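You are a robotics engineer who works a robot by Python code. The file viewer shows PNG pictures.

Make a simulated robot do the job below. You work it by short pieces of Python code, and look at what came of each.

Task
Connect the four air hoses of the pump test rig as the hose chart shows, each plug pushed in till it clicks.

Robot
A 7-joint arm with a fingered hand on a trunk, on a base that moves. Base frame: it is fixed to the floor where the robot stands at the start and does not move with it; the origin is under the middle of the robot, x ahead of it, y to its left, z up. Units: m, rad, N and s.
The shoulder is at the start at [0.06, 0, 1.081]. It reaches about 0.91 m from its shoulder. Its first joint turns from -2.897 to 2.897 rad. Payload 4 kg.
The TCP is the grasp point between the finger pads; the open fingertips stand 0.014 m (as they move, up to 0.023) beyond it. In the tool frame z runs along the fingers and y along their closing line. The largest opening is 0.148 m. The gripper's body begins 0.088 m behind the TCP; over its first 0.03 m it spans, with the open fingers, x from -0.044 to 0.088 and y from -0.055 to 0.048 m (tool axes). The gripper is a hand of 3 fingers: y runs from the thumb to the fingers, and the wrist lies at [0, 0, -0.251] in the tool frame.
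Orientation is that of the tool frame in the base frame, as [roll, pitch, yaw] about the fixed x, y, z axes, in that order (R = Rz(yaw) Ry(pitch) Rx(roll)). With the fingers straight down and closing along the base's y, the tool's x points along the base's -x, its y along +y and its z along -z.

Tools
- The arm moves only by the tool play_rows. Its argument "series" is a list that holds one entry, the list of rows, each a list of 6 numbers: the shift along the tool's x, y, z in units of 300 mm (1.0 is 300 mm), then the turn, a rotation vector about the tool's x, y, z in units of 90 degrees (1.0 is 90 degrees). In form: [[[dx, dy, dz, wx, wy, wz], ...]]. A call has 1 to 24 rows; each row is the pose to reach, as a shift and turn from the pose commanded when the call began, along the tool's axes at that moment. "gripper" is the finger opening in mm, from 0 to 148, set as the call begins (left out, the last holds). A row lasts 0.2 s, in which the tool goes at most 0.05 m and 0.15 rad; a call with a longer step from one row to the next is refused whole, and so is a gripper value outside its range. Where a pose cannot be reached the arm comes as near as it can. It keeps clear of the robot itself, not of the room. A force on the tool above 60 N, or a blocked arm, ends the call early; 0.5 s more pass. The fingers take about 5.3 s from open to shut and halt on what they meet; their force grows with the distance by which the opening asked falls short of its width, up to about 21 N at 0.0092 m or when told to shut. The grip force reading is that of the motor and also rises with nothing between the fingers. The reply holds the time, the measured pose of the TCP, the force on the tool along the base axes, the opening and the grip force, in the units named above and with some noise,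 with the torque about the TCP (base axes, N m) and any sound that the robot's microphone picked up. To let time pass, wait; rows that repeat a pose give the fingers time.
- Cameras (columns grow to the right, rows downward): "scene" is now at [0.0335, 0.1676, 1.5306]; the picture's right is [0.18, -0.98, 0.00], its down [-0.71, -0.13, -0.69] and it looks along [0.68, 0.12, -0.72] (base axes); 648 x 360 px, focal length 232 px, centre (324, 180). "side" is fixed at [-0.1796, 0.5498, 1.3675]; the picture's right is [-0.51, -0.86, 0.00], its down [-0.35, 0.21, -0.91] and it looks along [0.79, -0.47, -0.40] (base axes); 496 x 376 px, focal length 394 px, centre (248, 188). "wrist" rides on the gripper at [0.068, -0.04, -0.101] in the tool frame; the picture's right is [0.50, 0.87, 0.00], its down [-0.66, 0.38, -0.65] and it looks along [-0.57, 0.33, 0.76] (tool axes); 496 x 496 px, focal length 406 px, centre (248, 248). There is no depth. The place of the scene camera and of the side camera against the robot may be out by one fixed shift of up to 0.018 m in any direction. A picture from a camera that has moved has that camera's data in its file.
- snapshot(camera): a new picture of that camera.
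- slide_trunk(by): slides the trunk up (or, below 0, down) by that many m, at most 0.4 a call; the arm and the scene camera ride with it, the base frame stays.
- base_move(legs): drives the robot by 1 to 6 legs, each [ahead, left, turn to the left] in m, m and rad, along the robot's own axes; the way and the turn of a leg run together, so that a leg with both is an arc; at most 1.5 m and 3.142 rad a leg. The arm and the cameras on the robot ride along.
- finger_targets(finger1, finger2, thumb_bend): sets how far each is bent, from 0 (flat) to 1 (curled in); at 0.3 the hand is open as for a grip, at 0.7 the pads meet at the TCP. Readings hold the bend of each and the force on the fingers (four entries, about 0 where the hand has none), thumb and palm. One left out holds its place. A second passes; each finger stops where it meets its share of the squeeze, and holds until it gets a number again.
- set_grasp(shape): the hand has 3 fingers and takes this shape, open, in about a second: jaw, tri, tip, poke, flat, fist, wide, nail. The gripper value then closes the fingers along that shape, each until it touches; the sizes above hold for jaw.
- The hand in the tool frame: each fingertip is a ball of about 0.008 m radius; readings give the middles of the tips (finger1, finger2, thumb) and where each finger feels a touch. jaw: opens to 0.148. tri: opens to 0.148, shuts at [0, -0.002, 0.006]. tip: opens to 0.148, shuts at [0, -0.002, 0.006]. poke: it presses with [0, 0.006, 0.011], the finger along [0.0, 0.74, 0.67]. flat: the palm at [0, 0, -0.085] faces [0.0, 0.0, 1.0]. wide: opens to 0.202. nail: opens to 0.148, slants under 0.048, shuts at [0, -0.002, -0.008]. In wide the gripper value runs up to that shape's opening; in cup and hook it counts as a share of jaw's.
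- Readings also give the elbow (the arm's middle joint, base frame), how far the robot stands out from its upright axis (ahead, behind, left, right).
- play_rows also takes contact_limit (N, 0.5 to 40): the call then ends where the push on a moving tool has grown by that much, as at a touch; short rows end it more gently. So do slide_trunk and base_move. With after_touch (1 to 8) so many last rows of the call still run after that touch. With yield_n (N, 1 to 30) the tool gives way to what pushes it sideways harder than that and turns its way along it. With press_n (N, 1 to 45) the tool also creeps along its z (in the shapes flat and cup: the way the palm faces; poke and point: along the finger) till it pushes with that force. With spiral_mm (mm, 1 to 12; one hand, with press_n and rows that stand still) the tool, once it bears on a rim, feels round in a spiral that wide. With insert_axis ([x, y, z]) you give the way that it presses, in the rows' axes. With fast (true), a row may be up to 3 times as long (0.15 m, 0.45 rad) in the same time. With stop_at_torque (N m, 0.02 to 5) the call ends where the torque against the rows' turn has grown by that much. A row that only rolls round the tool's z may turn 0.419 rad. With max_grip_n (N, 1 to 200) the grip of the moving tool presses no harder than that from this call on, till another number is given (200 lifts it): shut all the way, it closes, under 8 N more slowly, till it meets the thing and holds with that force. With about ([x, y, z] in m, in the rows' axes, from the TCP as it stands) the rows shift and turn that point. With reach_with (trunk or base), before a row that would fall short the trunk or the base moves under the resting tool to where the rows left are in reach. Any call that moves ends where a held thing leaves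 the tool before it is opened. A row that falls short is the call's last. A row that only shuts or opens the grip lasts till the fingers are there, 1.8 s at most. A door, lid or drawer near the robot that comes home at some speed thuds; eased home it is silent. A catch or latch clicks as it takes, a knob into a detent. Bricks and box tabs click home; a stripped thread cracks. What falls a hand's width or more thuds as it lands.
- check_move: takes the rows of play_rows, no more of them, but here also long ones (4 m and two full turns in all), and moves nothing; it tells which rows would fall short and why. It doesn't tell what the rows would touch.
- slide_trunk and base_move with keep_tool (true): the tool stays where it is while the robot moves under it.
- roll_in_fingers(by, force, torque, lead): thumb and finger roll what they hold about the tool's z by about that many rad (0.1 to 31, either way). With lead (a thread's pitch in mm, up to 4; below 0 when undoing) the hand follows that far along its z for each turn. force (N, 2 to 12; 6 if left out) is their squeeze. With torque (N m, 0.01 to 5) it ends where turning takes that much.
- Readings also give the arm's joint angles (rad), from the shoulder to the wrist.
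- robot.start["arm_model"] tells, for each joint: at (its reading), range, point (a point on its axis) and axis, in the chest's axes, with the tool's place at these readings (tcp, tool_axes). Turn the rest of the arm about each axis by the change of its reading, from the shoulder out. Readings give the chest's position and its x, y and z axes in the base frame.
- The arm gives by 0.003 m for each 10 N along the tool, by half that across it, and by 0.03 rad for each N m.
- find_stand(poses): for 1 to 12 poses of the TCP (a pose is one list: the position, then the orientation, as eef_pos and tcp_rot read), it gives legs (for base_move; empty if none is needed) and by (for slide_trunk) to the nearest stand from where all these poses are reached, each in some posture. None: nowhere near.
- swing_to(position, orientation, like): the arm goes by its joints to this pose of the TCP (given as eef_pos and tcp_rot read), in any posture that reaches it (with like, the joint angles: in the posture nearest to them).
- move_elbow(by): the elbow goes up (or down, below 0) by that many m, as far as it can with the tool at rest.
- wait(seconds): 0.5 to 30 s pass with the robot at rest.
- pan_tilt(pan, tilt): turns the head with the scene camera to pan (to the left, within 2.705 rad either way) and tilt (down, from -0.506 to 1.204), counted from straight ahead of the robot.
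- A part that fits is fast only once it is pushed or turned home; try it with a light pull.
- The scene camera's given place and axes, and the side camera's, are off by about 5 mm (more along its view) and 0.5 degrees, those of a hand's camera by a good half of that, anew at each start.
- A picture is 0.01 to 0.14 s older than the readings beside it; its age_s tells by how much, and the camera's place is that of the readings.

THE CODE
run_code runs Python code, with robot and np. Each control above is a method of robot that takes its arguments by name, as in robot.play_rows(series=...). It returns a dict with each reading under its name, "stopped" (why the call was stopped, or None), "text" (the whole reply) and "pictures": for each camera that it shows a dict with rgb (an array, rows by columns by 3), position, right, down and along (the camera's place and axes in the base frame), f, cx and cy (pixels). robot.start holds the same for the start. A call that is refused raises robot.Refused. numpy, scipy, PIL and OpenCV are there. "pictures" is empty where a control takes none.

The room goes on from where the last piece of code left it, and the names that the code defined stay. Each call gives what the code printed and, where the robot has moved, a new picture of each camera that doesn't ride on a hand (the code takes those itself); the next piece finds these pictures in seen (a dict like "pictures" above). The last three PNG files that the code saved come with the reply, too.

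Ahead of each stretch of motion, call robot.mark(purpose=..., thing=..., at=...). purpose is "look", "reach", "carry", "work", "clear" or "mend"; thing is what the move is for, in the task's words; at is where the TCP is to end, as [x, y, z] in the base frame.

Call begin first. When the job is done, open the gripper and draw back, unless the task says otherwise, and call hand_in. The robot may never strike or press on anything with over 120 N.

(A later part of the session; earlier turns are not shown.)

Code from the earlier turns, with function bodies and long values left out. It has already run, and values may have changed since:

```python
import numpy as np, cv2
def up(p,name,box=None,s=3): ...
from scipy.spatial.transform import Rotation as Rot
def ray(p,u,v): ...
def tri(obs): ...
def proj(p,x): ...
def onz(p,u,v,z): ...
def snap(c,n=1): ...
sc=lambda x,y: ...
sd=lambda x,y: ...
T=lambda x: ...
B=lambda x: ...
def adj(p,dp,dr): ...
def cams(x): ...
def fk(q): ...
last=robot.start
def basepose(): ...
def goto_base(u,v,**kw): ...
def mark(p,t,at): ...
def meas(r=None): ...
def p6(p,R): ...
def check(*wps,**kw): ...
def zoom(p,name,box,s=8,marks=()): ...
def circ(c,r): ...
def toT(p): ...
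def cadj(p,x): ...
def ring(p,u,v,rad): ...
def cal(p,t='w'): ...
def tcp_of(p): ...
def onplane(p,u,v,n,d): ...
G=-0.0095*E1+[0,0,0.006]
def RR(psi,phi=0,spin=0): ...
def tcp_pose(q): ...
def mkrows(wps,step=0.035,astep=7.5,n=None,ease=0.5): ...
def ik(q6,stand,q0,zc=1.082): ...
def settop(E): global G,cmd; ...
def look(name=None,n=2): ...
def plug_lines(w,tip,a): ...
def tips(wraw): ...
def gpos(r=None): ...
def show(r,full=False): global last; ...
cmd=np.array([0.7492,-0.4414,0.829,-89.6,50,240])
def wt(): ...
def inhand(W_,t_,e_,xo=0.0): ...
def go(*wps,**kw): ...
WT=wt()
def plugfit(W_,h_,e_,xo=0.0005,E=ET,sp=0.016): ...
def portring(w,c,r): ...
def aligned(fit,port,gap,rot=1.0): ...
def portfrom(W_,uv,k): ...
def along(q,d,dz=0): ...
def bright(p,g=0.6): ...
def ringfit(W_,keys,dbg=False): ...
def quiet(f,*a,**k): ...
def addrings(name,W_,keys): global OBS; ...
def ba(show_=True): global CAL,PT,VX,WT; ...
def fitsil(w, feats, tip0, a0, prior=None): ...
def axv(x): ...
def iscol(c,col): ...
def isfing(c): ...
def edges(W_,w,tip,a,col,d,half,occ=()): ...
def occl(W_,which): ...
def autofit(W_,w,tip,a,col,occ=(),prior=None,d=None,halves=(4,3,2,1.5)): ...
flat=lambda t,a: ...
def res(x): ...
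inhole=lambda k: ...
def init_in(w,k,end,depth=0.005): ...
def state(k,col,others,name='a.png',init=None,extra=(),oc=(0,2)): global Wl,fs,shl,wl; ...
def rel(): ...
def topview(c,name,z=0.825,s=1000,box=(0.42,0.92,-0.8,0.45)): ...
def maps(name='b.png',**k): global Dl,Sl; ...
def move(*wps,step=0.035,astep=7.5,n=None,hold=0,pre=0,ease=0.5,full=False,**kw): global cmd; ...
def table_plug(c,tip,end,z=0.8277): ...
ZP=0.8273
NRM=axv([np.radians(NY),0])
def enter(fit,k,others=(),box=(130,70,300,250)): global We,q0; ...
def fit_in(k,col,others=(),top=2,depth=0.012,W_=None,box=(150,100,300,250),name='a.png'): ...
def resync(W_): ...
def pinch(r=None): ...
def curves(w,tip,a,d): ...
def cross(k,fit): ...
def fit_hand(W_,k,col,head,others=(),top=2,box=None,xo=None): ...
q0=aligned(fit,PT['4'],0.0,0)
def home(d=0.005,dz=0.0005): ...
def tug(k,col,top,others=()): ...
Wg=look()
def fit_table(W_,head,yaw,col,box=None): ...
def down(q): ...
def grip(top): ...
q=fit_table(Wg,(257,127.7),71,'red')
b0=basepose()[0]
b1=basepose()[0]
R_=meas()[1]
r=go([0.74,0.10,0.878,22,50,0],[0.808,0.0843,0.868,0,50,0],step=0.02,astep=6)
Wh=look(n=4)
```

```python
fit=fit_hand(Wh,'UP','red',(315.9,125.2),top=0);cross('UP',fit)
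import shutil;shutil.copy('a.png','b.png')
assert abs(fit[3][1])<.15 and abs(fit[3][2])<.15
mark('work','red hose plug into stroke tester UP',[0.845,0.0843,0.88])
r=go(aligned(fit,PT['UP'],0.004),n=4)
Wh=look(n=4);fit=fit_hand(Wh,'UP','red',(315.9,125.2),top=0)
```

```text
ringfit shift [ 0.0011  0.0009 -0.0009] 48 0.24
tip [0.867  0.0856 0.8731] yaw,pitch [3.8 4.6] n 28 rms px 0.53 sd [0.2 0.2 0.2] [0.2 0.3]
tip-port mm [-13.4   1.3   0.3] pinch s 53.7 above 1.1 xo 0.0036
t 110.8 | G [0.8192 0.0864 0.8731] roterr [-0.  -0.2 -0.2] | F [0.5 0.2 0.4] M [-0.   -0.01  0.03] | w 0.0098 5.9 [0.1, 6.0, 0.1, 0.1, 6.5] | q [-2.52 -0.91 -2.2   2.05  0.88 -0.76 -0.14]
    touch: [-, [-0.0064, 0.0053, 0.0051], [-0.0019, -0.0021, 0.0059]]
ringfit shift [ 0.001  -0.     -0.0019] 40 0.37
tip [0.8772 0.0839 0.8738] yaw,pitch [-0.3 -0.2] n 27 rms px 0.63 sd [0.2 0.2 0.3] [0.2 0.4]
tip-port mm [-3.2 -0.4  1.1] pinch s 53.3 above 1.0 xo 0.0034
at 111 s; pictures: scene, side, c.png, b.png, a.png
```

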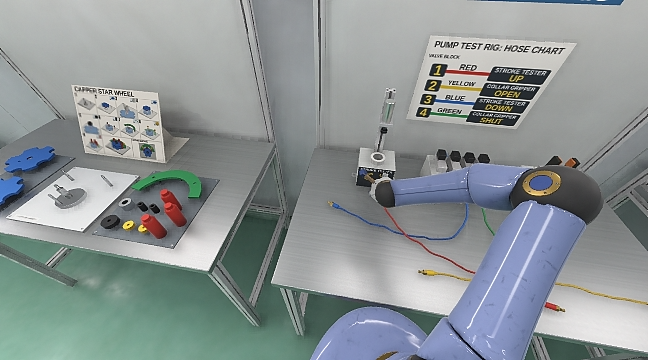

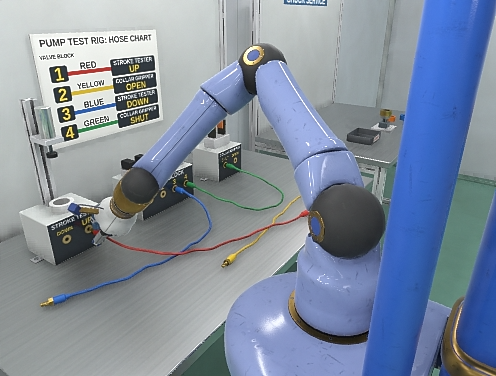

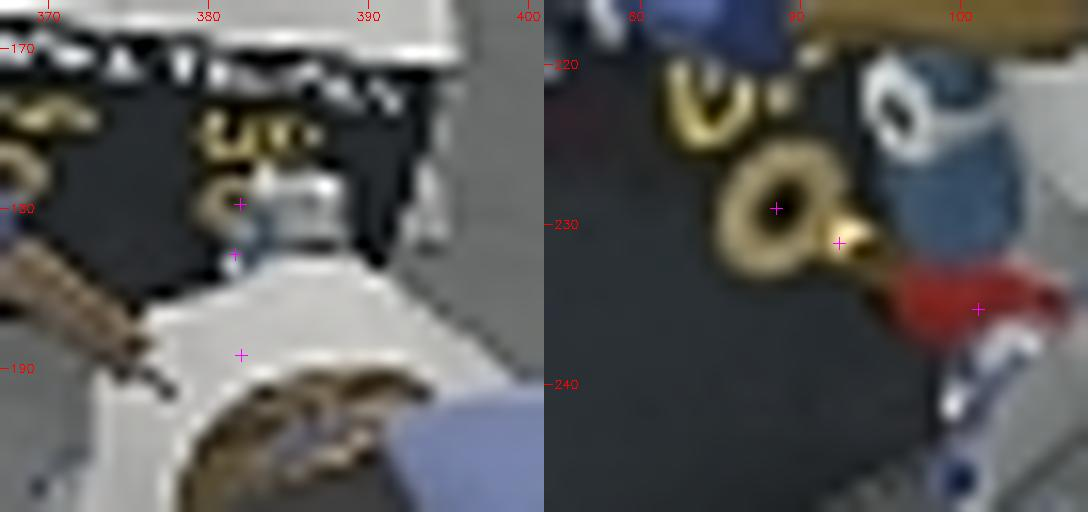

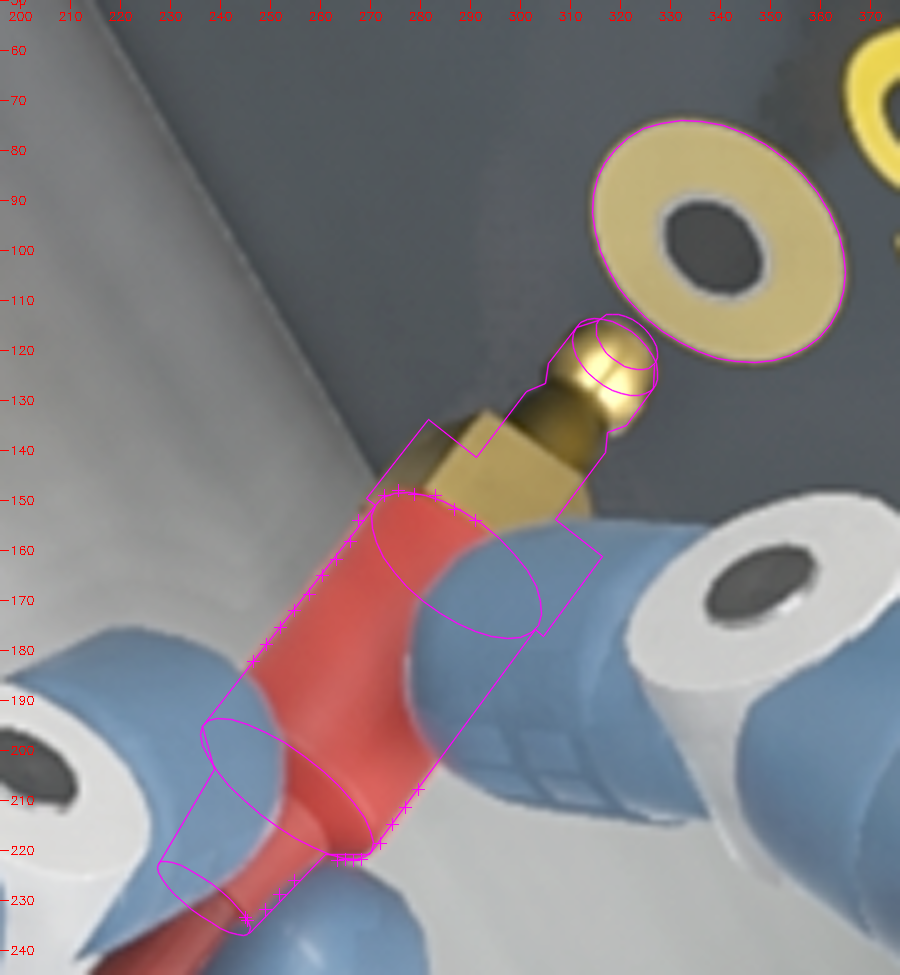

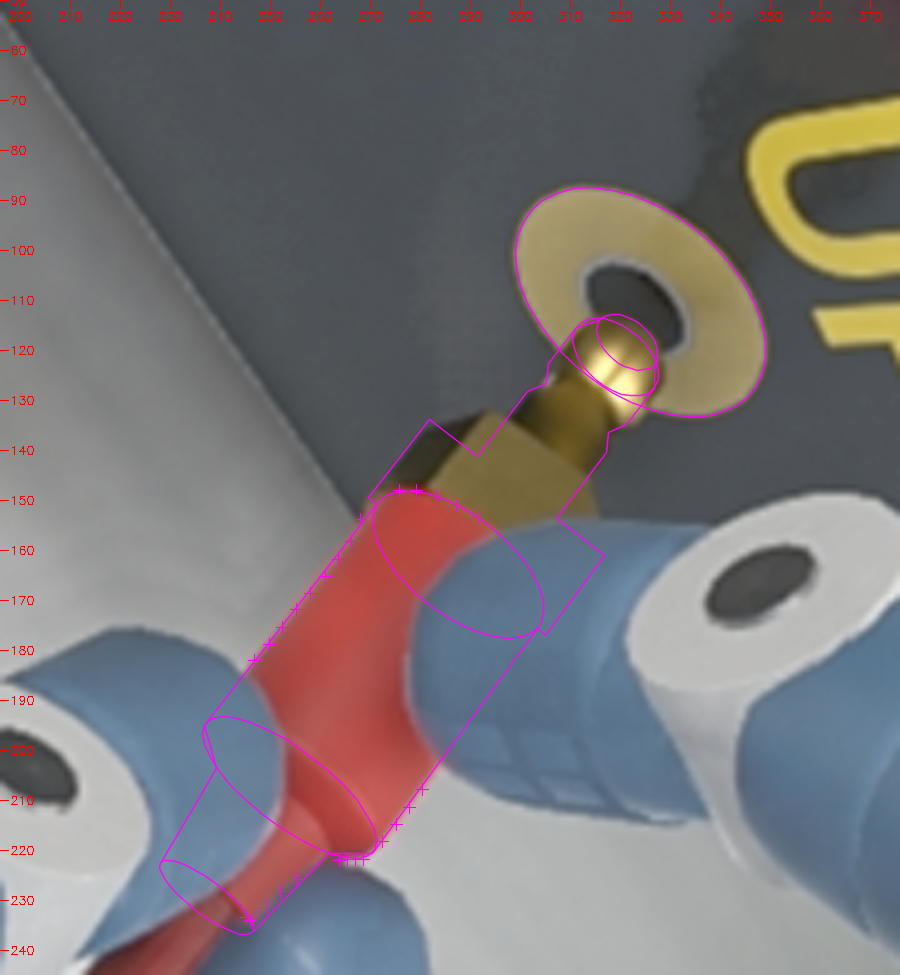

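```python
def insert(fit,k,col,top,others=()):
    global q0
    box={2:(120,50,300,245),0:(196,50,376,245)}[top]
    q0=aligned(fit,PT[k],0.0,0);print(q0-cmd);off=gpos()-cmd[:3]
    assert np.linalg.norm((q0-cmd)[1:3])<0.0035
    r=move(along(q0,-0.001),along(q0,0.005),step=0.002,ease=0,contact_limit=4);d=(gpos()-off-q0[:3])@NRM;print('in',d)
    if d<0.0028 or T(r['force'])[0]<-3.5 or (r['stopped'] and d<0.0038):
        zoom(bright(look(),.75),'b.png',box,5);return False
    r=move(along(q0,0.0165,0.0008),step=0.0025,ease=0,hold=2);print(T(r['mean force']))
    ok='snap' in r['text']
    if not ok and not r['stopped'] and np.linalg.norm(T(r['mean force'])[1:])<4: ok=home(0.0045)
    if ok: tug(k,col,top,others)
    else: zoom(bright(look(),.75),'b.png',box,5)
    return ok
fit=fit_hand(Wh,'UP','red',(317.1,125.1),top=0)
print(insert(fit,'UP','red',0,['DOWN']))
```

```text
ringfit shift [ 0.001  -0.     -0.0019] 40 0.37
tip [0.8772 0.0839 0.8745] yaw,pitch [-0.2  0.7] n 28 rms px 0.51 sd [0.2 0.2 0.2] [0.2 0.3]
tip-port mm [-3.2 -0.4  1.7] pinch s 53.3 above 1.2 xo 0.0034
[ 0.0032  0.0004 -0.0017  0.      0.      0.    ]
t 112.5 | G [0.8227 0.088  0.8711] roterr [ 0.1 -0.1 -0.1] | F [-2.6  0.6 -0.9] M [-0.01  0.02 -0.01] | w 0.0098 6.8 [0.1, 6.4, 0.0, 0.0, 6.6] | q [-2.46 -1.01 -2.09  2.03  0.89 -0.84 -0.24]
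   STOP stopped in row 5: the force on the tool changed by as much as was asked; the commanded pose now lies on the row's line, as far along as the tool got
    touch: [-, [-0.0076, 0.0055, 0.0049], [-0.003, -0.002, 0.0062]]
in 0.00025903846576396815
False
at 113 s; pictures: scene, side, a.png, b.png
```

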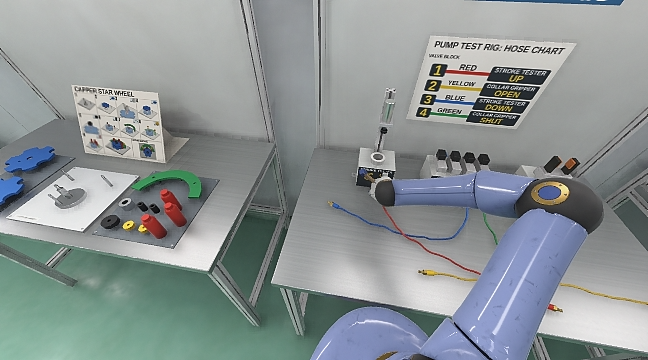

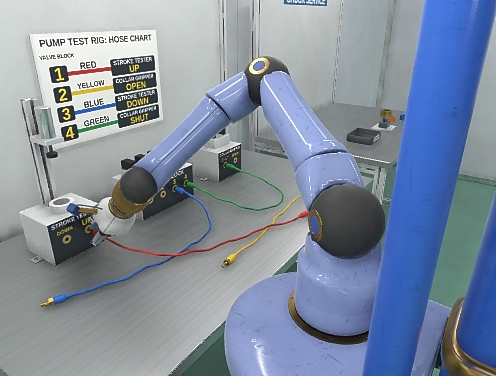

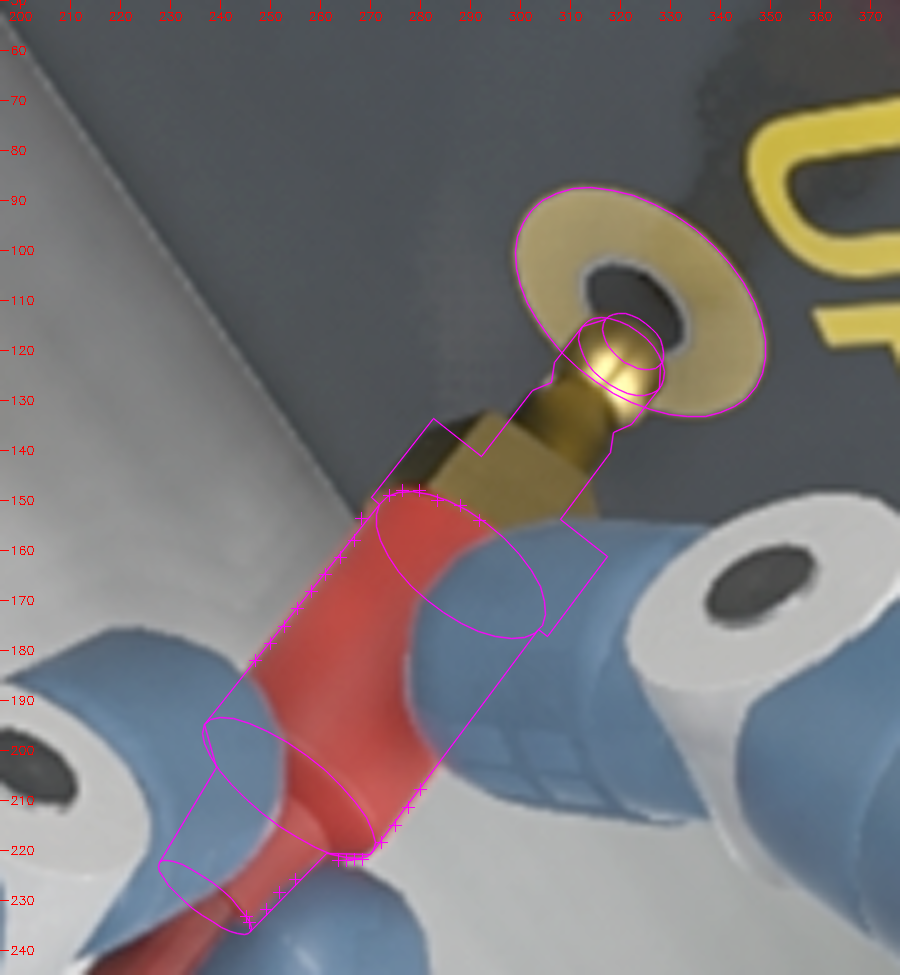

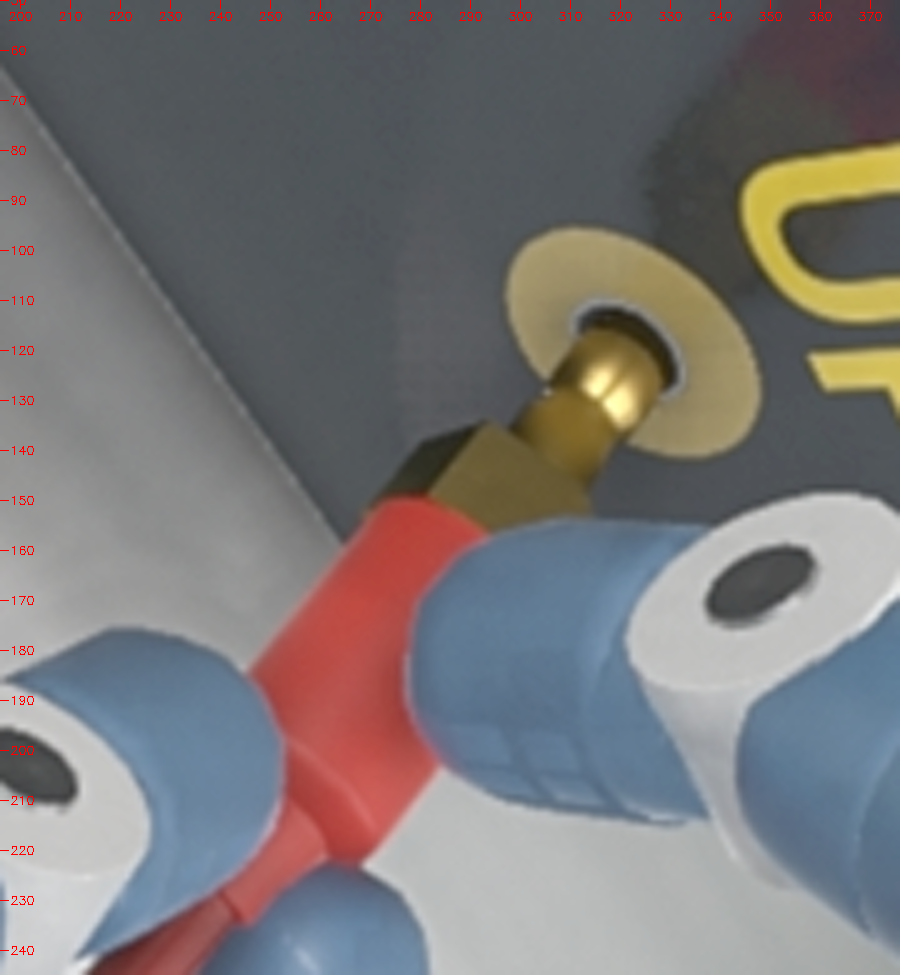

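```python
Wr=look(n=10);f2=fit_hand(Wr,'UP','red',(315.7,126.7),top=0)
w,sh=ringfit(Wr,['UP','DOWN'])
for s in (-1,0,1):
    P=onplane(w,*proj(WT,f2[0]-f2[1]*s/1000),NRM,NRM@PT['UP']);print(s,((P-PT['UP'])*1000).round(1))
zoom(bright(Wr,.7),'b.png',(292,92,352,148),16)
Dl=cal(snap('side',10),'d');zoom(Dl,'c.png',(78,218,108,243),30,[proj(Dl,PT['UP']),proj(Dl,PT['UP']-NRM*.004),proj(Dl,PT['UP']-NRM*.035)])
print(cmd,q0)
```

```text
ringfit shift [-0.      0.001  -0.0015] 43 0.3
tip [0.8814 0.0837 0.8714] yaw,pitch [-0.5  0. ] n 24 rms px 0.64 sd [0.2 0.2 0.3] [0.3 0.4]
tip-port mm [ 0.9 -0.7 -1.3] pinch s 53.8 above 0.8 xo 0.0038
ringfit shift [-0.      0.001  -0.0015] 43 0.3
-1 [-0.   0.9  0.9]
0 [-0.   0.1 -0.2]
1 [ 0.  -0.7 -1.4]
[ 0.8227  0.087   0.8705 -3.6391 45.4082  0.    ] [ 0.8203  0.087   0.8705 -3.6391 45.4082  0.    ]
at 113 s; pictures: a.png, b.png, c.png
```

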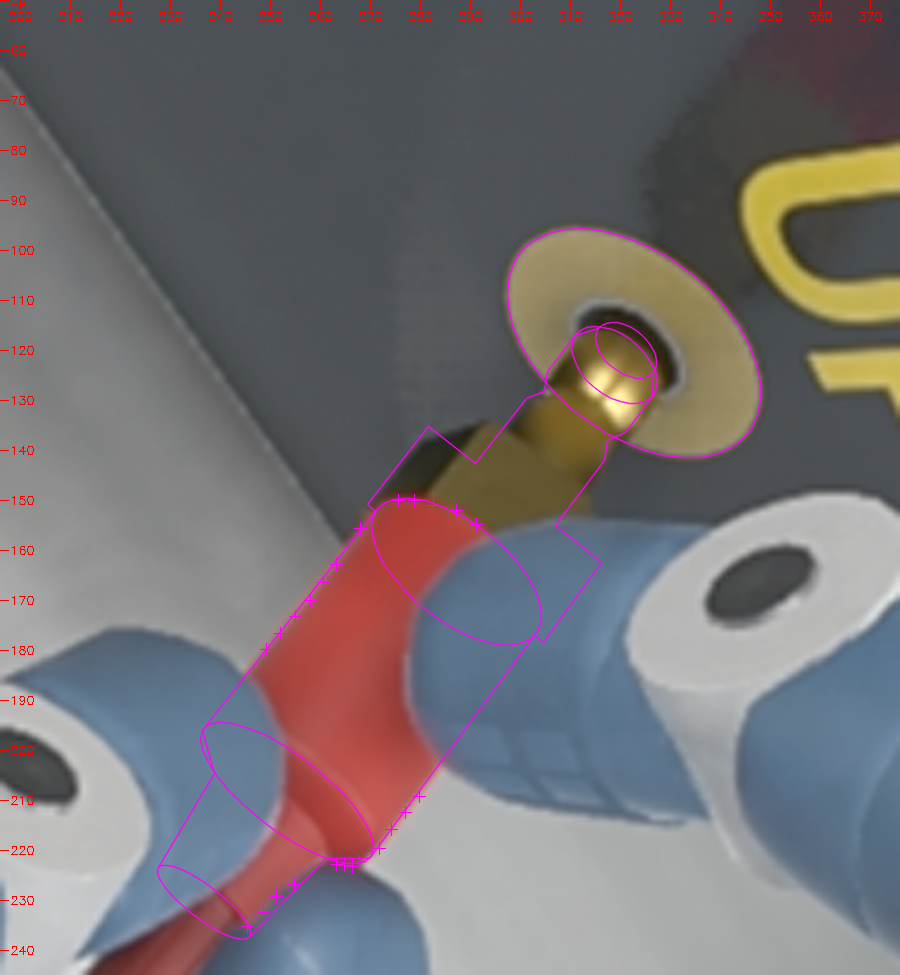

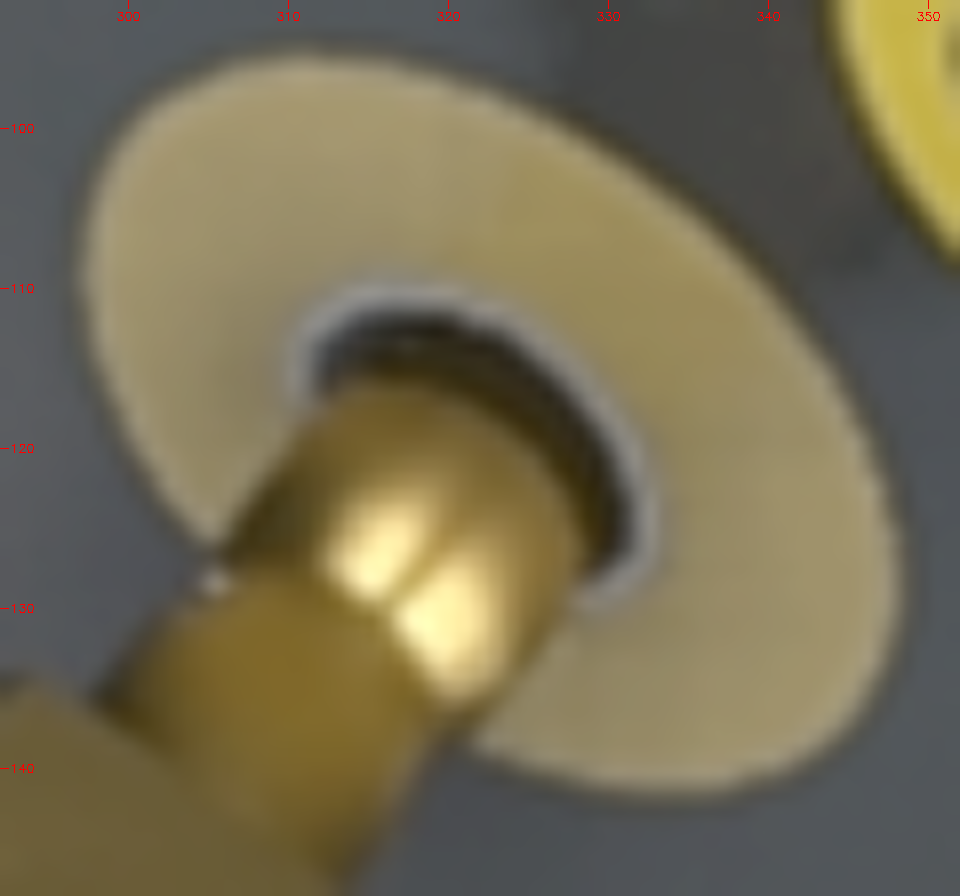

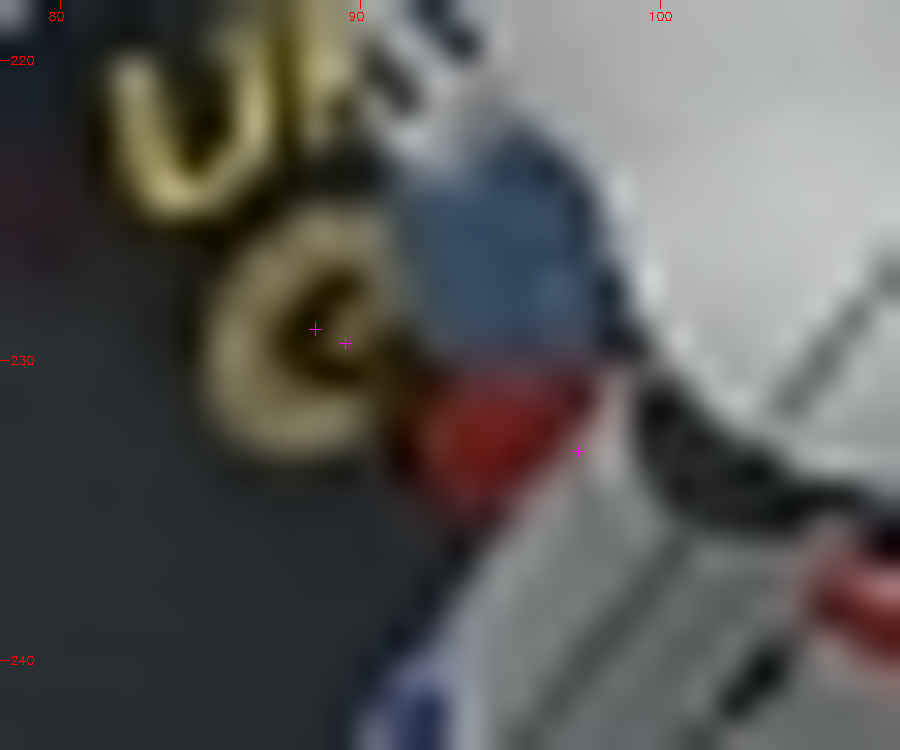

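```python
def finish(k,col,top,others=()):
    r=move(along(q0,0.0165,0.0008),step=0.0025,ease=0,hold=2);print(T(r['mean force']))
    ok='snap' in r['text']
    if not ok and not r['stopped'] and np.linalg.norm(T(r['mean force'])[1:])<4: ok=home(0.0045)
    if ok: tug(k,col,top,others)
    else: zoom(bright(look(),.75),'b.png',(140,60,356,260),5)
    return ok
g0=gpos();q0=cmd+[0,0.0005,0.0011,0,0,0]
r=move(along(cmd,-0.002),along(q0,-0.002),along(q0,0.005),step=0.0015,ease=0,contact_limit=4);d=(gpos()-g0)@NRM;print(d)
if d>0.0028 and not r['stopped']: print(finish('UP','red',0,['DOWN']))
else: zoom(bright(look(n=4),.7),'b.png',(282,82,362,162),12)
```

```text
t 114.6 | G [0.8265 0.0885 0.8705] roterr [ 0.  -0.1 -0.2] | F [-2.3 -0.8 -0.5] M [0.   0.01 0.  ] | w 0.0098 6.7 [0.0, 6.3, 0.0, 0.0, 7.2] | q [-2.47 -1.01 -2.1   2.01  0.9  -0.83 -0.25]
    touch: [-, [-0.0074, 0.0051, 0.0055], [-0.0017, -0.0019, 0.0062]]
0.003836028594548677
t 116.3 | G [0.8353 0.0887 0.8715] roterr [-0.4  0.1 -0.1] | F [-11.5   1.1  -1. ] M [0.01 0.09 0.01] | w 0.01 8.7 [0.0, 7.4, 0.0, 0.0, 10.2] | q [-2.49 -1.02 -2.1   1.98  0.93 -0.82 -0.29]
    mean force: [-10.04, -4.83, 0.07]
    touch: [-, [-0.0072, 0.0052, 0.0059], [-0.0005, -0.0027, 0.0063]]
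[-11.1395  -0.2077   0.07  ]
t 117.4 | G [0.84   0.0884 0.8737] roterr [-0.4  0.1 -0.1] | F [-11.5   0.9  -1.1] M [-0.01  0.1   0.03] | w 0.0103 9.3 [0.1, 7.4, 0.0, 0.0, 10.6] | q [-2.49 -1.02 -2.11  1.96  0.94 -0.81 -0.3 ]
    mean force: [-10.44, -4.51, -0.29]
    touch: [-, [-0.0067, 0.004, 0.0051], [0.0002, -0.0031, 0.0074]]
    heard: snap
went [ 0.021  -0.      0.0013] [-11.3698   0.2498  -0.29  ] [0.8449 0.0861 0.8785]
t 118.7 | G [0.8372 0.0867 0.8715] roterr [-0.5 -0.4 -0.2] | F [ 6.4  0.5 -1.4] M [-0.01 -0.04  0.03] | w 0.0099 4.7 [0.0, 5.1, 0.0, 0.0, 5.4] | q [-2.48 -1.02 -2.1   1.98  0.91 -0.83 -0.28]
    mean force: [6.11, 3.21, -0.51]
    touch: [-, [-0.0059, 0.0045, 0.0056], [-0.0029, -0.0029, 0.006]]
pull [ 6.8918  0.3724 -0.51  ]
tip [0.8949 0.0856 0.8743] yaw,pitch [-0.  -1.5] n 28 rms px 0.66 sd [0.3 0.4 0.6] [0.7 0.8]
tip-port mm [14.5  1.3  1.5] pinch s 55.1 above 0.2 centres above 1.0 sh [-0.0001  0.0004  0.0002]
True
at 119 s; pictures: scene, side, a.png
```

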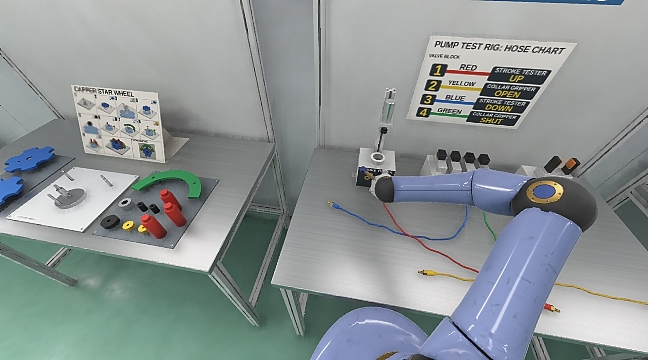

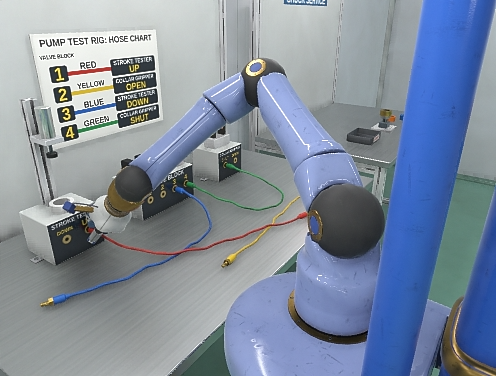

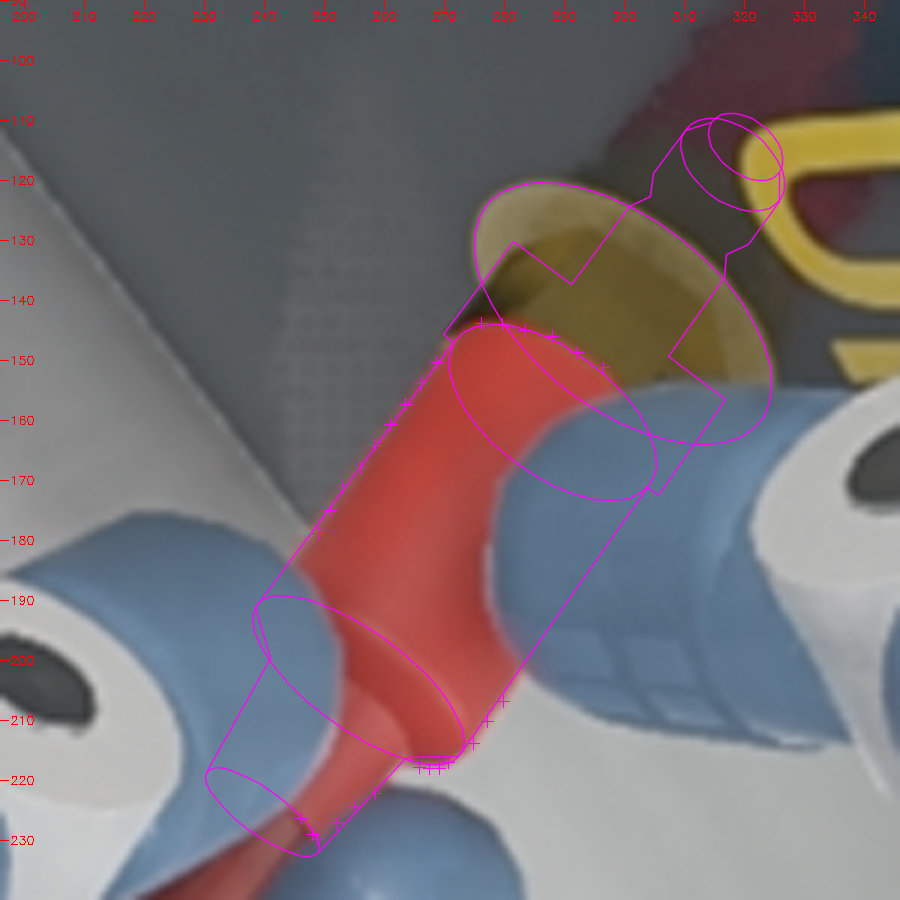

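```python
Dl=cal(snap('side',6),'d');bl=table_plug(Dl,(41,304.5),(70.5,295.3))
yw=np.degrees(np.arctan2(bl[1][1],bl[1][0]));g=bl[0]-bl[1]*.057;print(g,yw);assert abs(yw-69)<6 and np.linalg.norm(g[:2]-[.747,.231])<.012
mark('clear','red hose plug',[0.79,0.11,0.93])
r=go(cmd+[-0.012,0,0.025,0,0,0],[0.79,0.11,0.915,10,46,0],step=0.02,pre=2,gripper=24,ease=0.2)
resync(look())
mark('reach','blue hose plug',[g[0],g[1],0.838])
r=go([0.755,0.195,0.895,55,49,0],[g[0],g[1],0.853,yw,50,0],step=0.022,gripper=17)
Wg=look();zoom(Wg,'b.png',(146,80,326,250),5,plug_lines(cal(Wg),*bl));print(last['fingertips'])
```

```text
plug [0.7666 0.282  0.8277] [0.7436 0.2313 0.8277] 0.0557 65.6
[0.7432 0.2302 0.8277] 65.63109567155573
t 120.6 | G [0.7902 0.1104 0.9138] roterr [-0.4  0.1 -0.4] | F [ 0.6  0.8 -0.7] M [-0.   -0.01 -0.04] | w 0.0232 0.0 [0.0, 0.0, 0.0, 0.1, 0.0] | q [-2.33 -0.88 -1.99  2.16  0.92 -0.65 -0.39]
resync [ 0.0005  0.0001 -0.0011]
t 123.0 | G [0.7423 0.2304 0.8538] roterr [-0.3  0.2 -0. ] | F [ 0.1  0.9 -0.1] M [0.04 0.01 0.03] | w 0.0161 0.1 [0.1, 0.0, 0.0, 0.1, 0.0] | q [-2.46 -1.03 -2.22  1.96  0.58  0.16 -0.86]
[[0.0147, 0.0082, 0.0053], [-0.0137, 0.0086, 0.0061], [-0.0003, -0.0173, 0.0056]]
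at 123 s; pictures: scene, side, b.png
```

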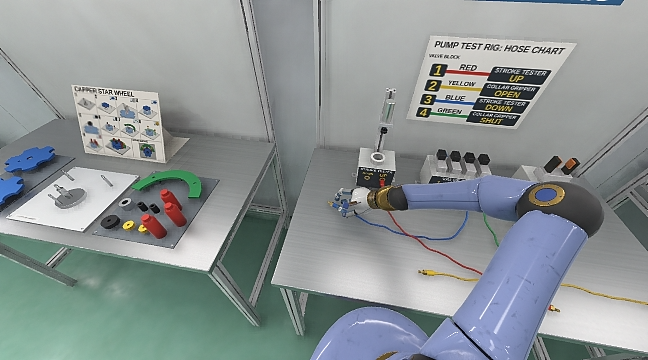

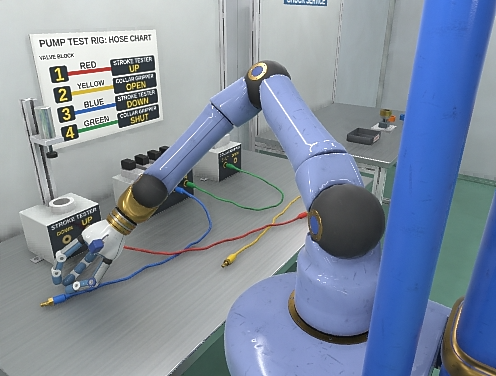

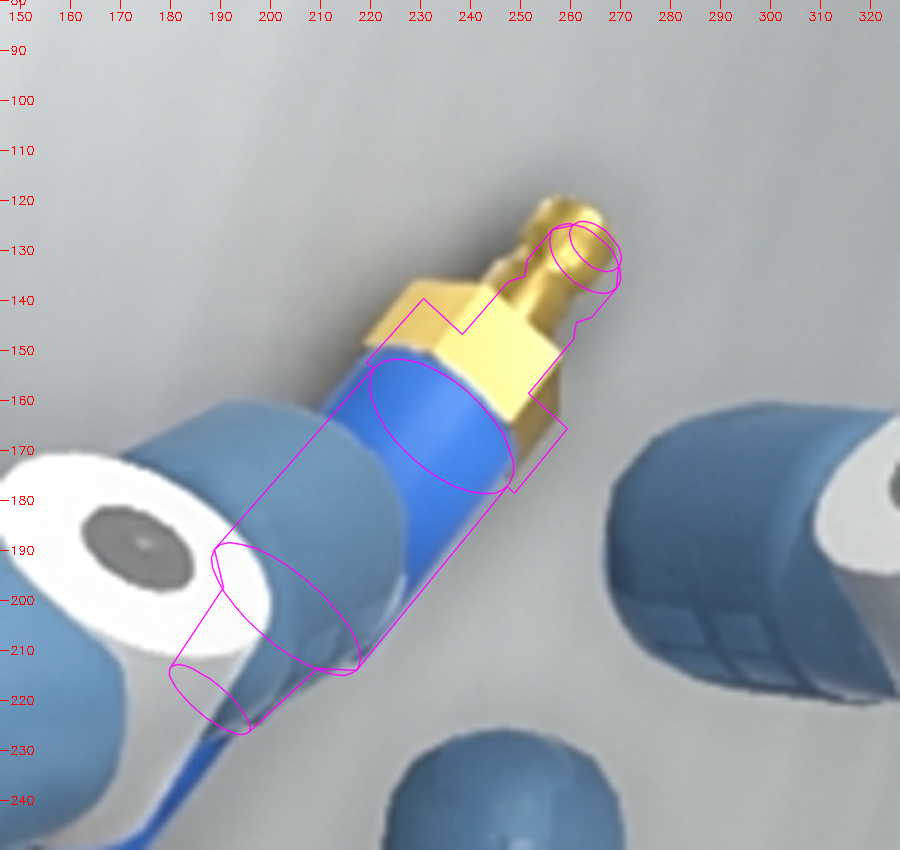

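```python
q=fit_table(Wg,(258,129),68,'blue')
assert np.linalg.norm(q[:2]-cmd[:2])<0.007 and abs(q[3]-67)<4
q[4]=52
def down(q,z=0.825):
    a=q.copy();a[2]=0.840;b=q.copy();b[2]=z
    return move(a,b,step=0.004,ease=0.6,contact_limit=12)
r=down(q,0.8242);print(r['fingertips']);grip(0)
```

```text
tip [0.766  0.284  0.8273] yaw,pitch [69.8  0. ] n 11 rms px 0.17 sd [0.2 0.1 0.1] [0.4 0.1]
grasp [ 0.7479  0.2322  0.8275 69.7924 50.      0.    ]
t 125.1 | G [0.7461 0.2328 0.8255] roterr [ 0.1  0.2 -0.3] | F [-1.9  1.2  8.3] M [0.06 0.06 0.02] | w 0.0161 0.1 [0.1, 1.6, 0.0, 0.0, 7.4] | q [-2.47 -1.14 -2.25  1.88  0.52  0.22 -0.92]
    touch: [-, [-0.0197, 0.008, 0.0106], [-0.0046, -0.0152, 0.014]]
[[0.0147, 0.0082, 0.0053], [-0.0128, 0.0081, 0.006], [-0.0007, -0.0143, 0.0049]]
t 126.1 | G [0.7484 0.2323 0.8244] roterr [-0.1  0.3 -0.5] | F [-0.3  0.5 -0.2] M [ 0.   -0.02  0.01] | w 0.0104 6.6 [0.1, 6.2, 0.0, 0.0, 6.4] | q [-2.47 -1.15 -2.25  1.88  0.52  0.22 -0.92]
    mean force: [-0.41, -0.08, 2.6]
    touch: [-, [-0.0058, 0.0045, 0.0052], [-0.0037, -0.0027, 0.0055]]
[[0.0182, 0.0094, 0.0052], [-0.009, 0.0087, 0.0037], [0.0001, -0.0081, 0.0038]] [0.63, 0.68, 0.69]
at 126 s; pictures: scene, side, a.png, b.png
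```

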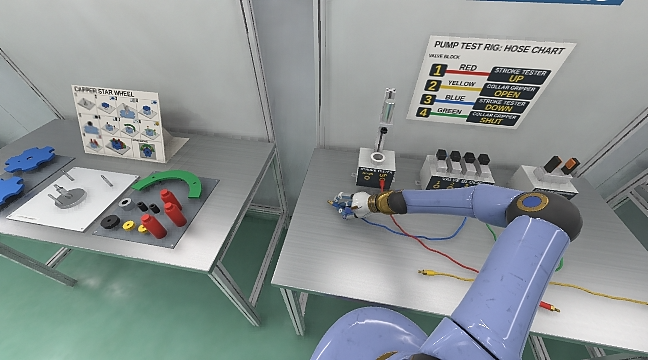

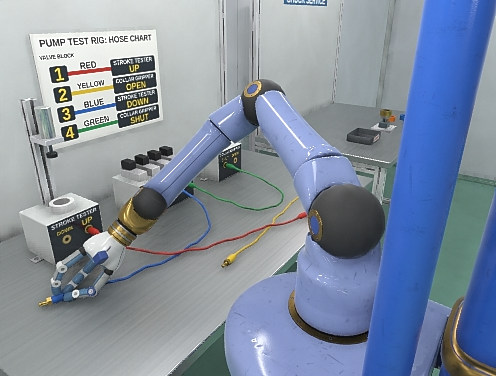

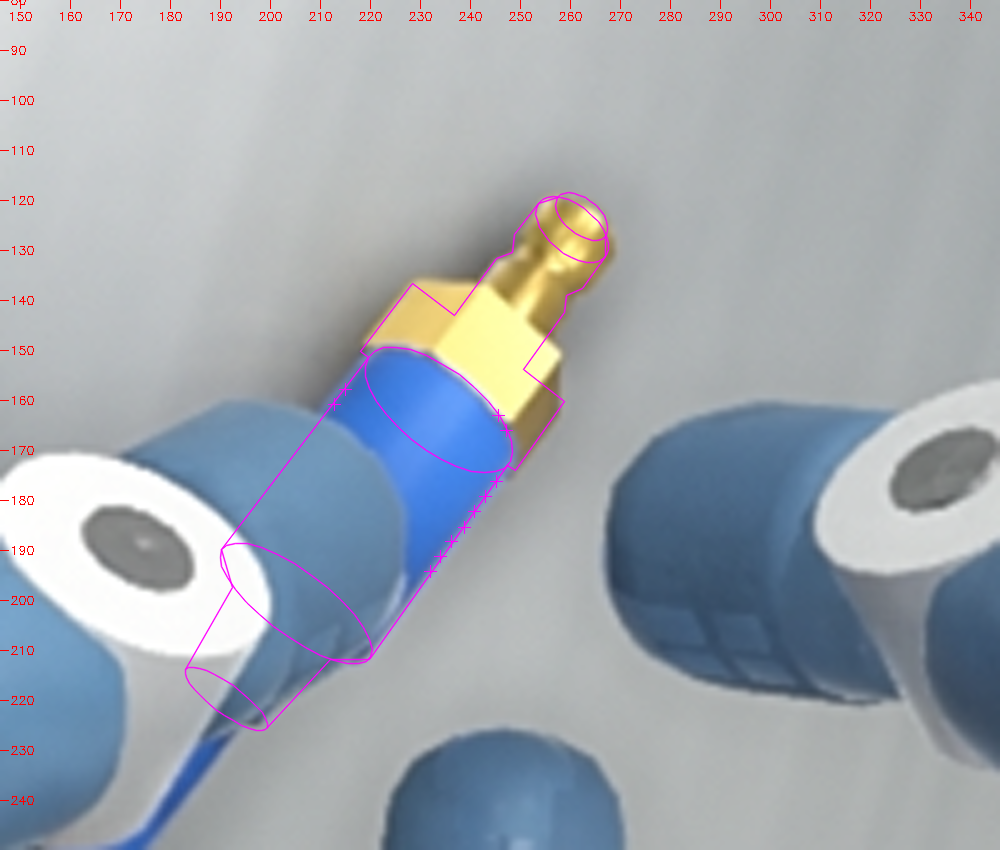

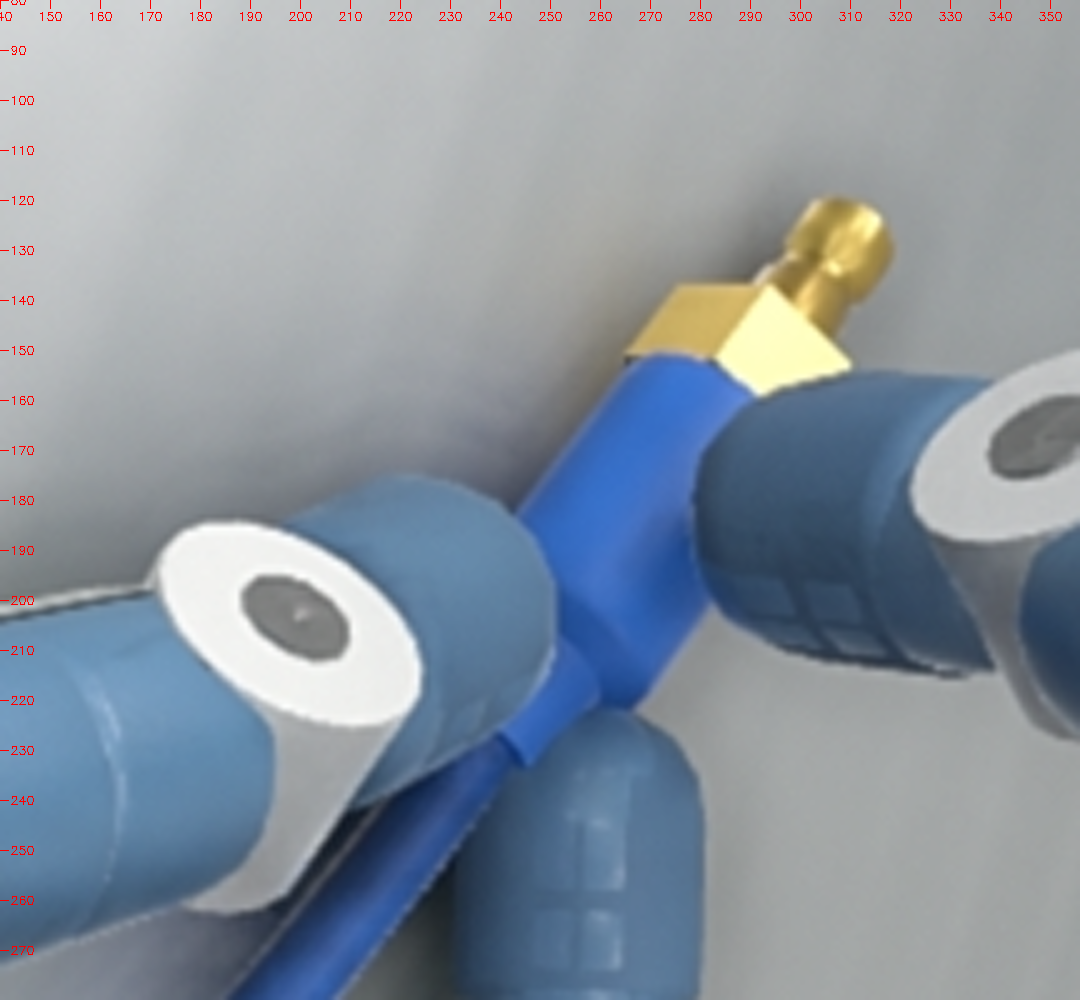

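```python
mark('carry','blue hose plug to stroke tester DOWN',[0.825,0.1443,0.88])
r=go([0.75,0.222,0.862,60,52,0],[0.775,0.165,0.875,15,50,0],[0.808,0.1465,0.871,-3,49,0],step=0.02,astep=6)
Wh=look(n=6);zoom(bright(Wh,.75),'a.png',(256,60,376,170),8);Sl=cal(snap('scene',5),'s');Dl=cal(snap('side',8),'d')
```

```text
t 129.2 | G [0.8092 0.1464 0.8713] roterr [-0.2  0.1  0.1] | F [-0.3 -0.9 -0.8] M [-0.01  0.    0.04] | w 0.0104 5.8 [0.0, 6.1, 0.1, 0.0, 6.1] | q [-2.5  -1.23 -1.92  2.07  0.78 -1.15 -0.28]
    touch: [-, [-0.007, 0.004, 0.0049], [-0.0022, -0.0031, 0.0054]]
at 129 s; pictures: scene, side, a.png
```

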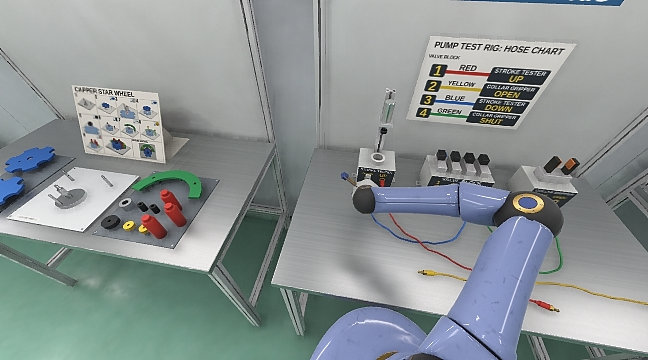

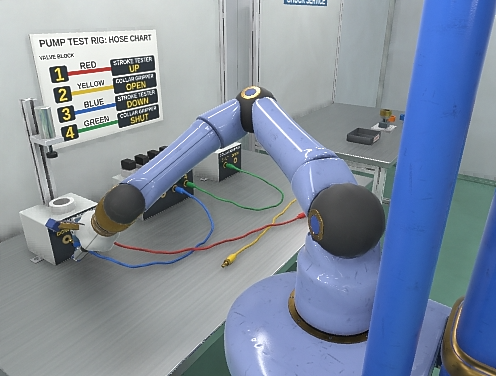

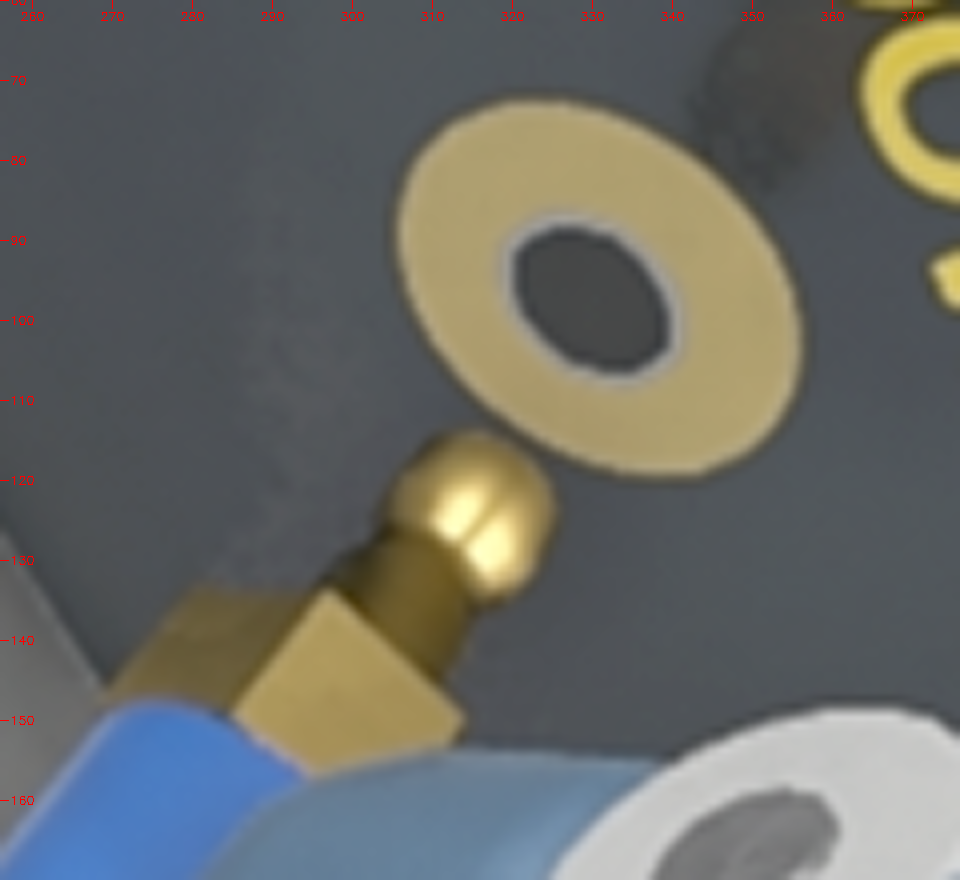

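```python
def track(Wa,Wb,head,top):
    c=np.array(head)+np.array([-22 if top==0 else 22,24]);x,y=c.astype(int)
    f=lambda W_:cv2.resize((lambda im:im/(im.sum(2,keepdims=True)+20))(W_['rgb'][y-20:y+20,x-20:x+20].astype(np.float32)),None,fx=5,fy=5,interpolation=cv2.INTER_CUBIC)
    m=cv2.matchTemplate(f(Wb),f(Wa)[30:125,30:-30],cv2.TM_SQDIFF);j=np.unravel_index(m[:61].argmin(),m[:61].shape);d=(np.array(j[::-1])-30)/5;print('shift px',d)
    return np.array(head)+d*1.5
def mouth(k,col,head,top,others=()):
    global Wh,fit,hd
    fit=fit_hand(Wh,k,col,head,top=top);cross(k,fit)
    assert abs(fit[3][1])<.2 and abs(fit[3][2])<.2
    r=go(aligned(fit,PT[k],0.0025),n=4)
    W2_=look(n=6);hd=track(Wh,W2_,head,top);Wh=W2_;fit=fit_hand(Wh,k,col,hd,top=top)
    x,y=hd.astype(int);zoom(bright(Wh,.7),'b.png',(x-35,y-42,x+35,y+28),12,[hd])
mark('work','blue hose plug into stroke tester DOWN',[0.845,0.1443,0.88])
mouth('DOWN','blue',(314.4,124.8),0)
```

```text
ringfit shift [ 0.002   0.0008 -0.0019] 46 0.43
tip [0.868  0.1441 0.8751] yaw,pitch [0.6 3.1] n 26 rms px 0.75 sd [0.3 0.3 0.4] [0.6 0.6]
tip-port mm [-12.2  -0.2   2.3] pinch s 54.3 above 1.2 xo 0.0026
t 130.2 | G [0.8175 0.147  0.8728] roterr [-0.3 -0.2 -0. ] | F [-0.7 -0.6 -0.2] M [ 0.02 -0.03  0.03] | w 0.0104 6.4 [0.1, 6.0, 0.1, 0.0, 6.2] | q [-2.51 -1.22 -1.9   2.01  0.87 -1.12 -0.34]
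    touch: [-, [-0.0072, 0.0035, 0.0052], [-0.0015, -0.0032, 0.0043]]
shift px [0.8 0. ]
ringfit shift [ 0.0002  0.0005 -0.0017] 42 0.3
tip [0.8763 0.1439 0.8738] yaw,pitch [0.  1.1] n 28 rms px 0.79 sd [0.3 0.3 0.4] [0.4 0.5]
tip-port mm [-3.9 -0.4  1.1] pinch s 54.5 above 1.6 xo 0.0024
at 130 s; pictures: scene, side, c.png, a.png, b.png
```

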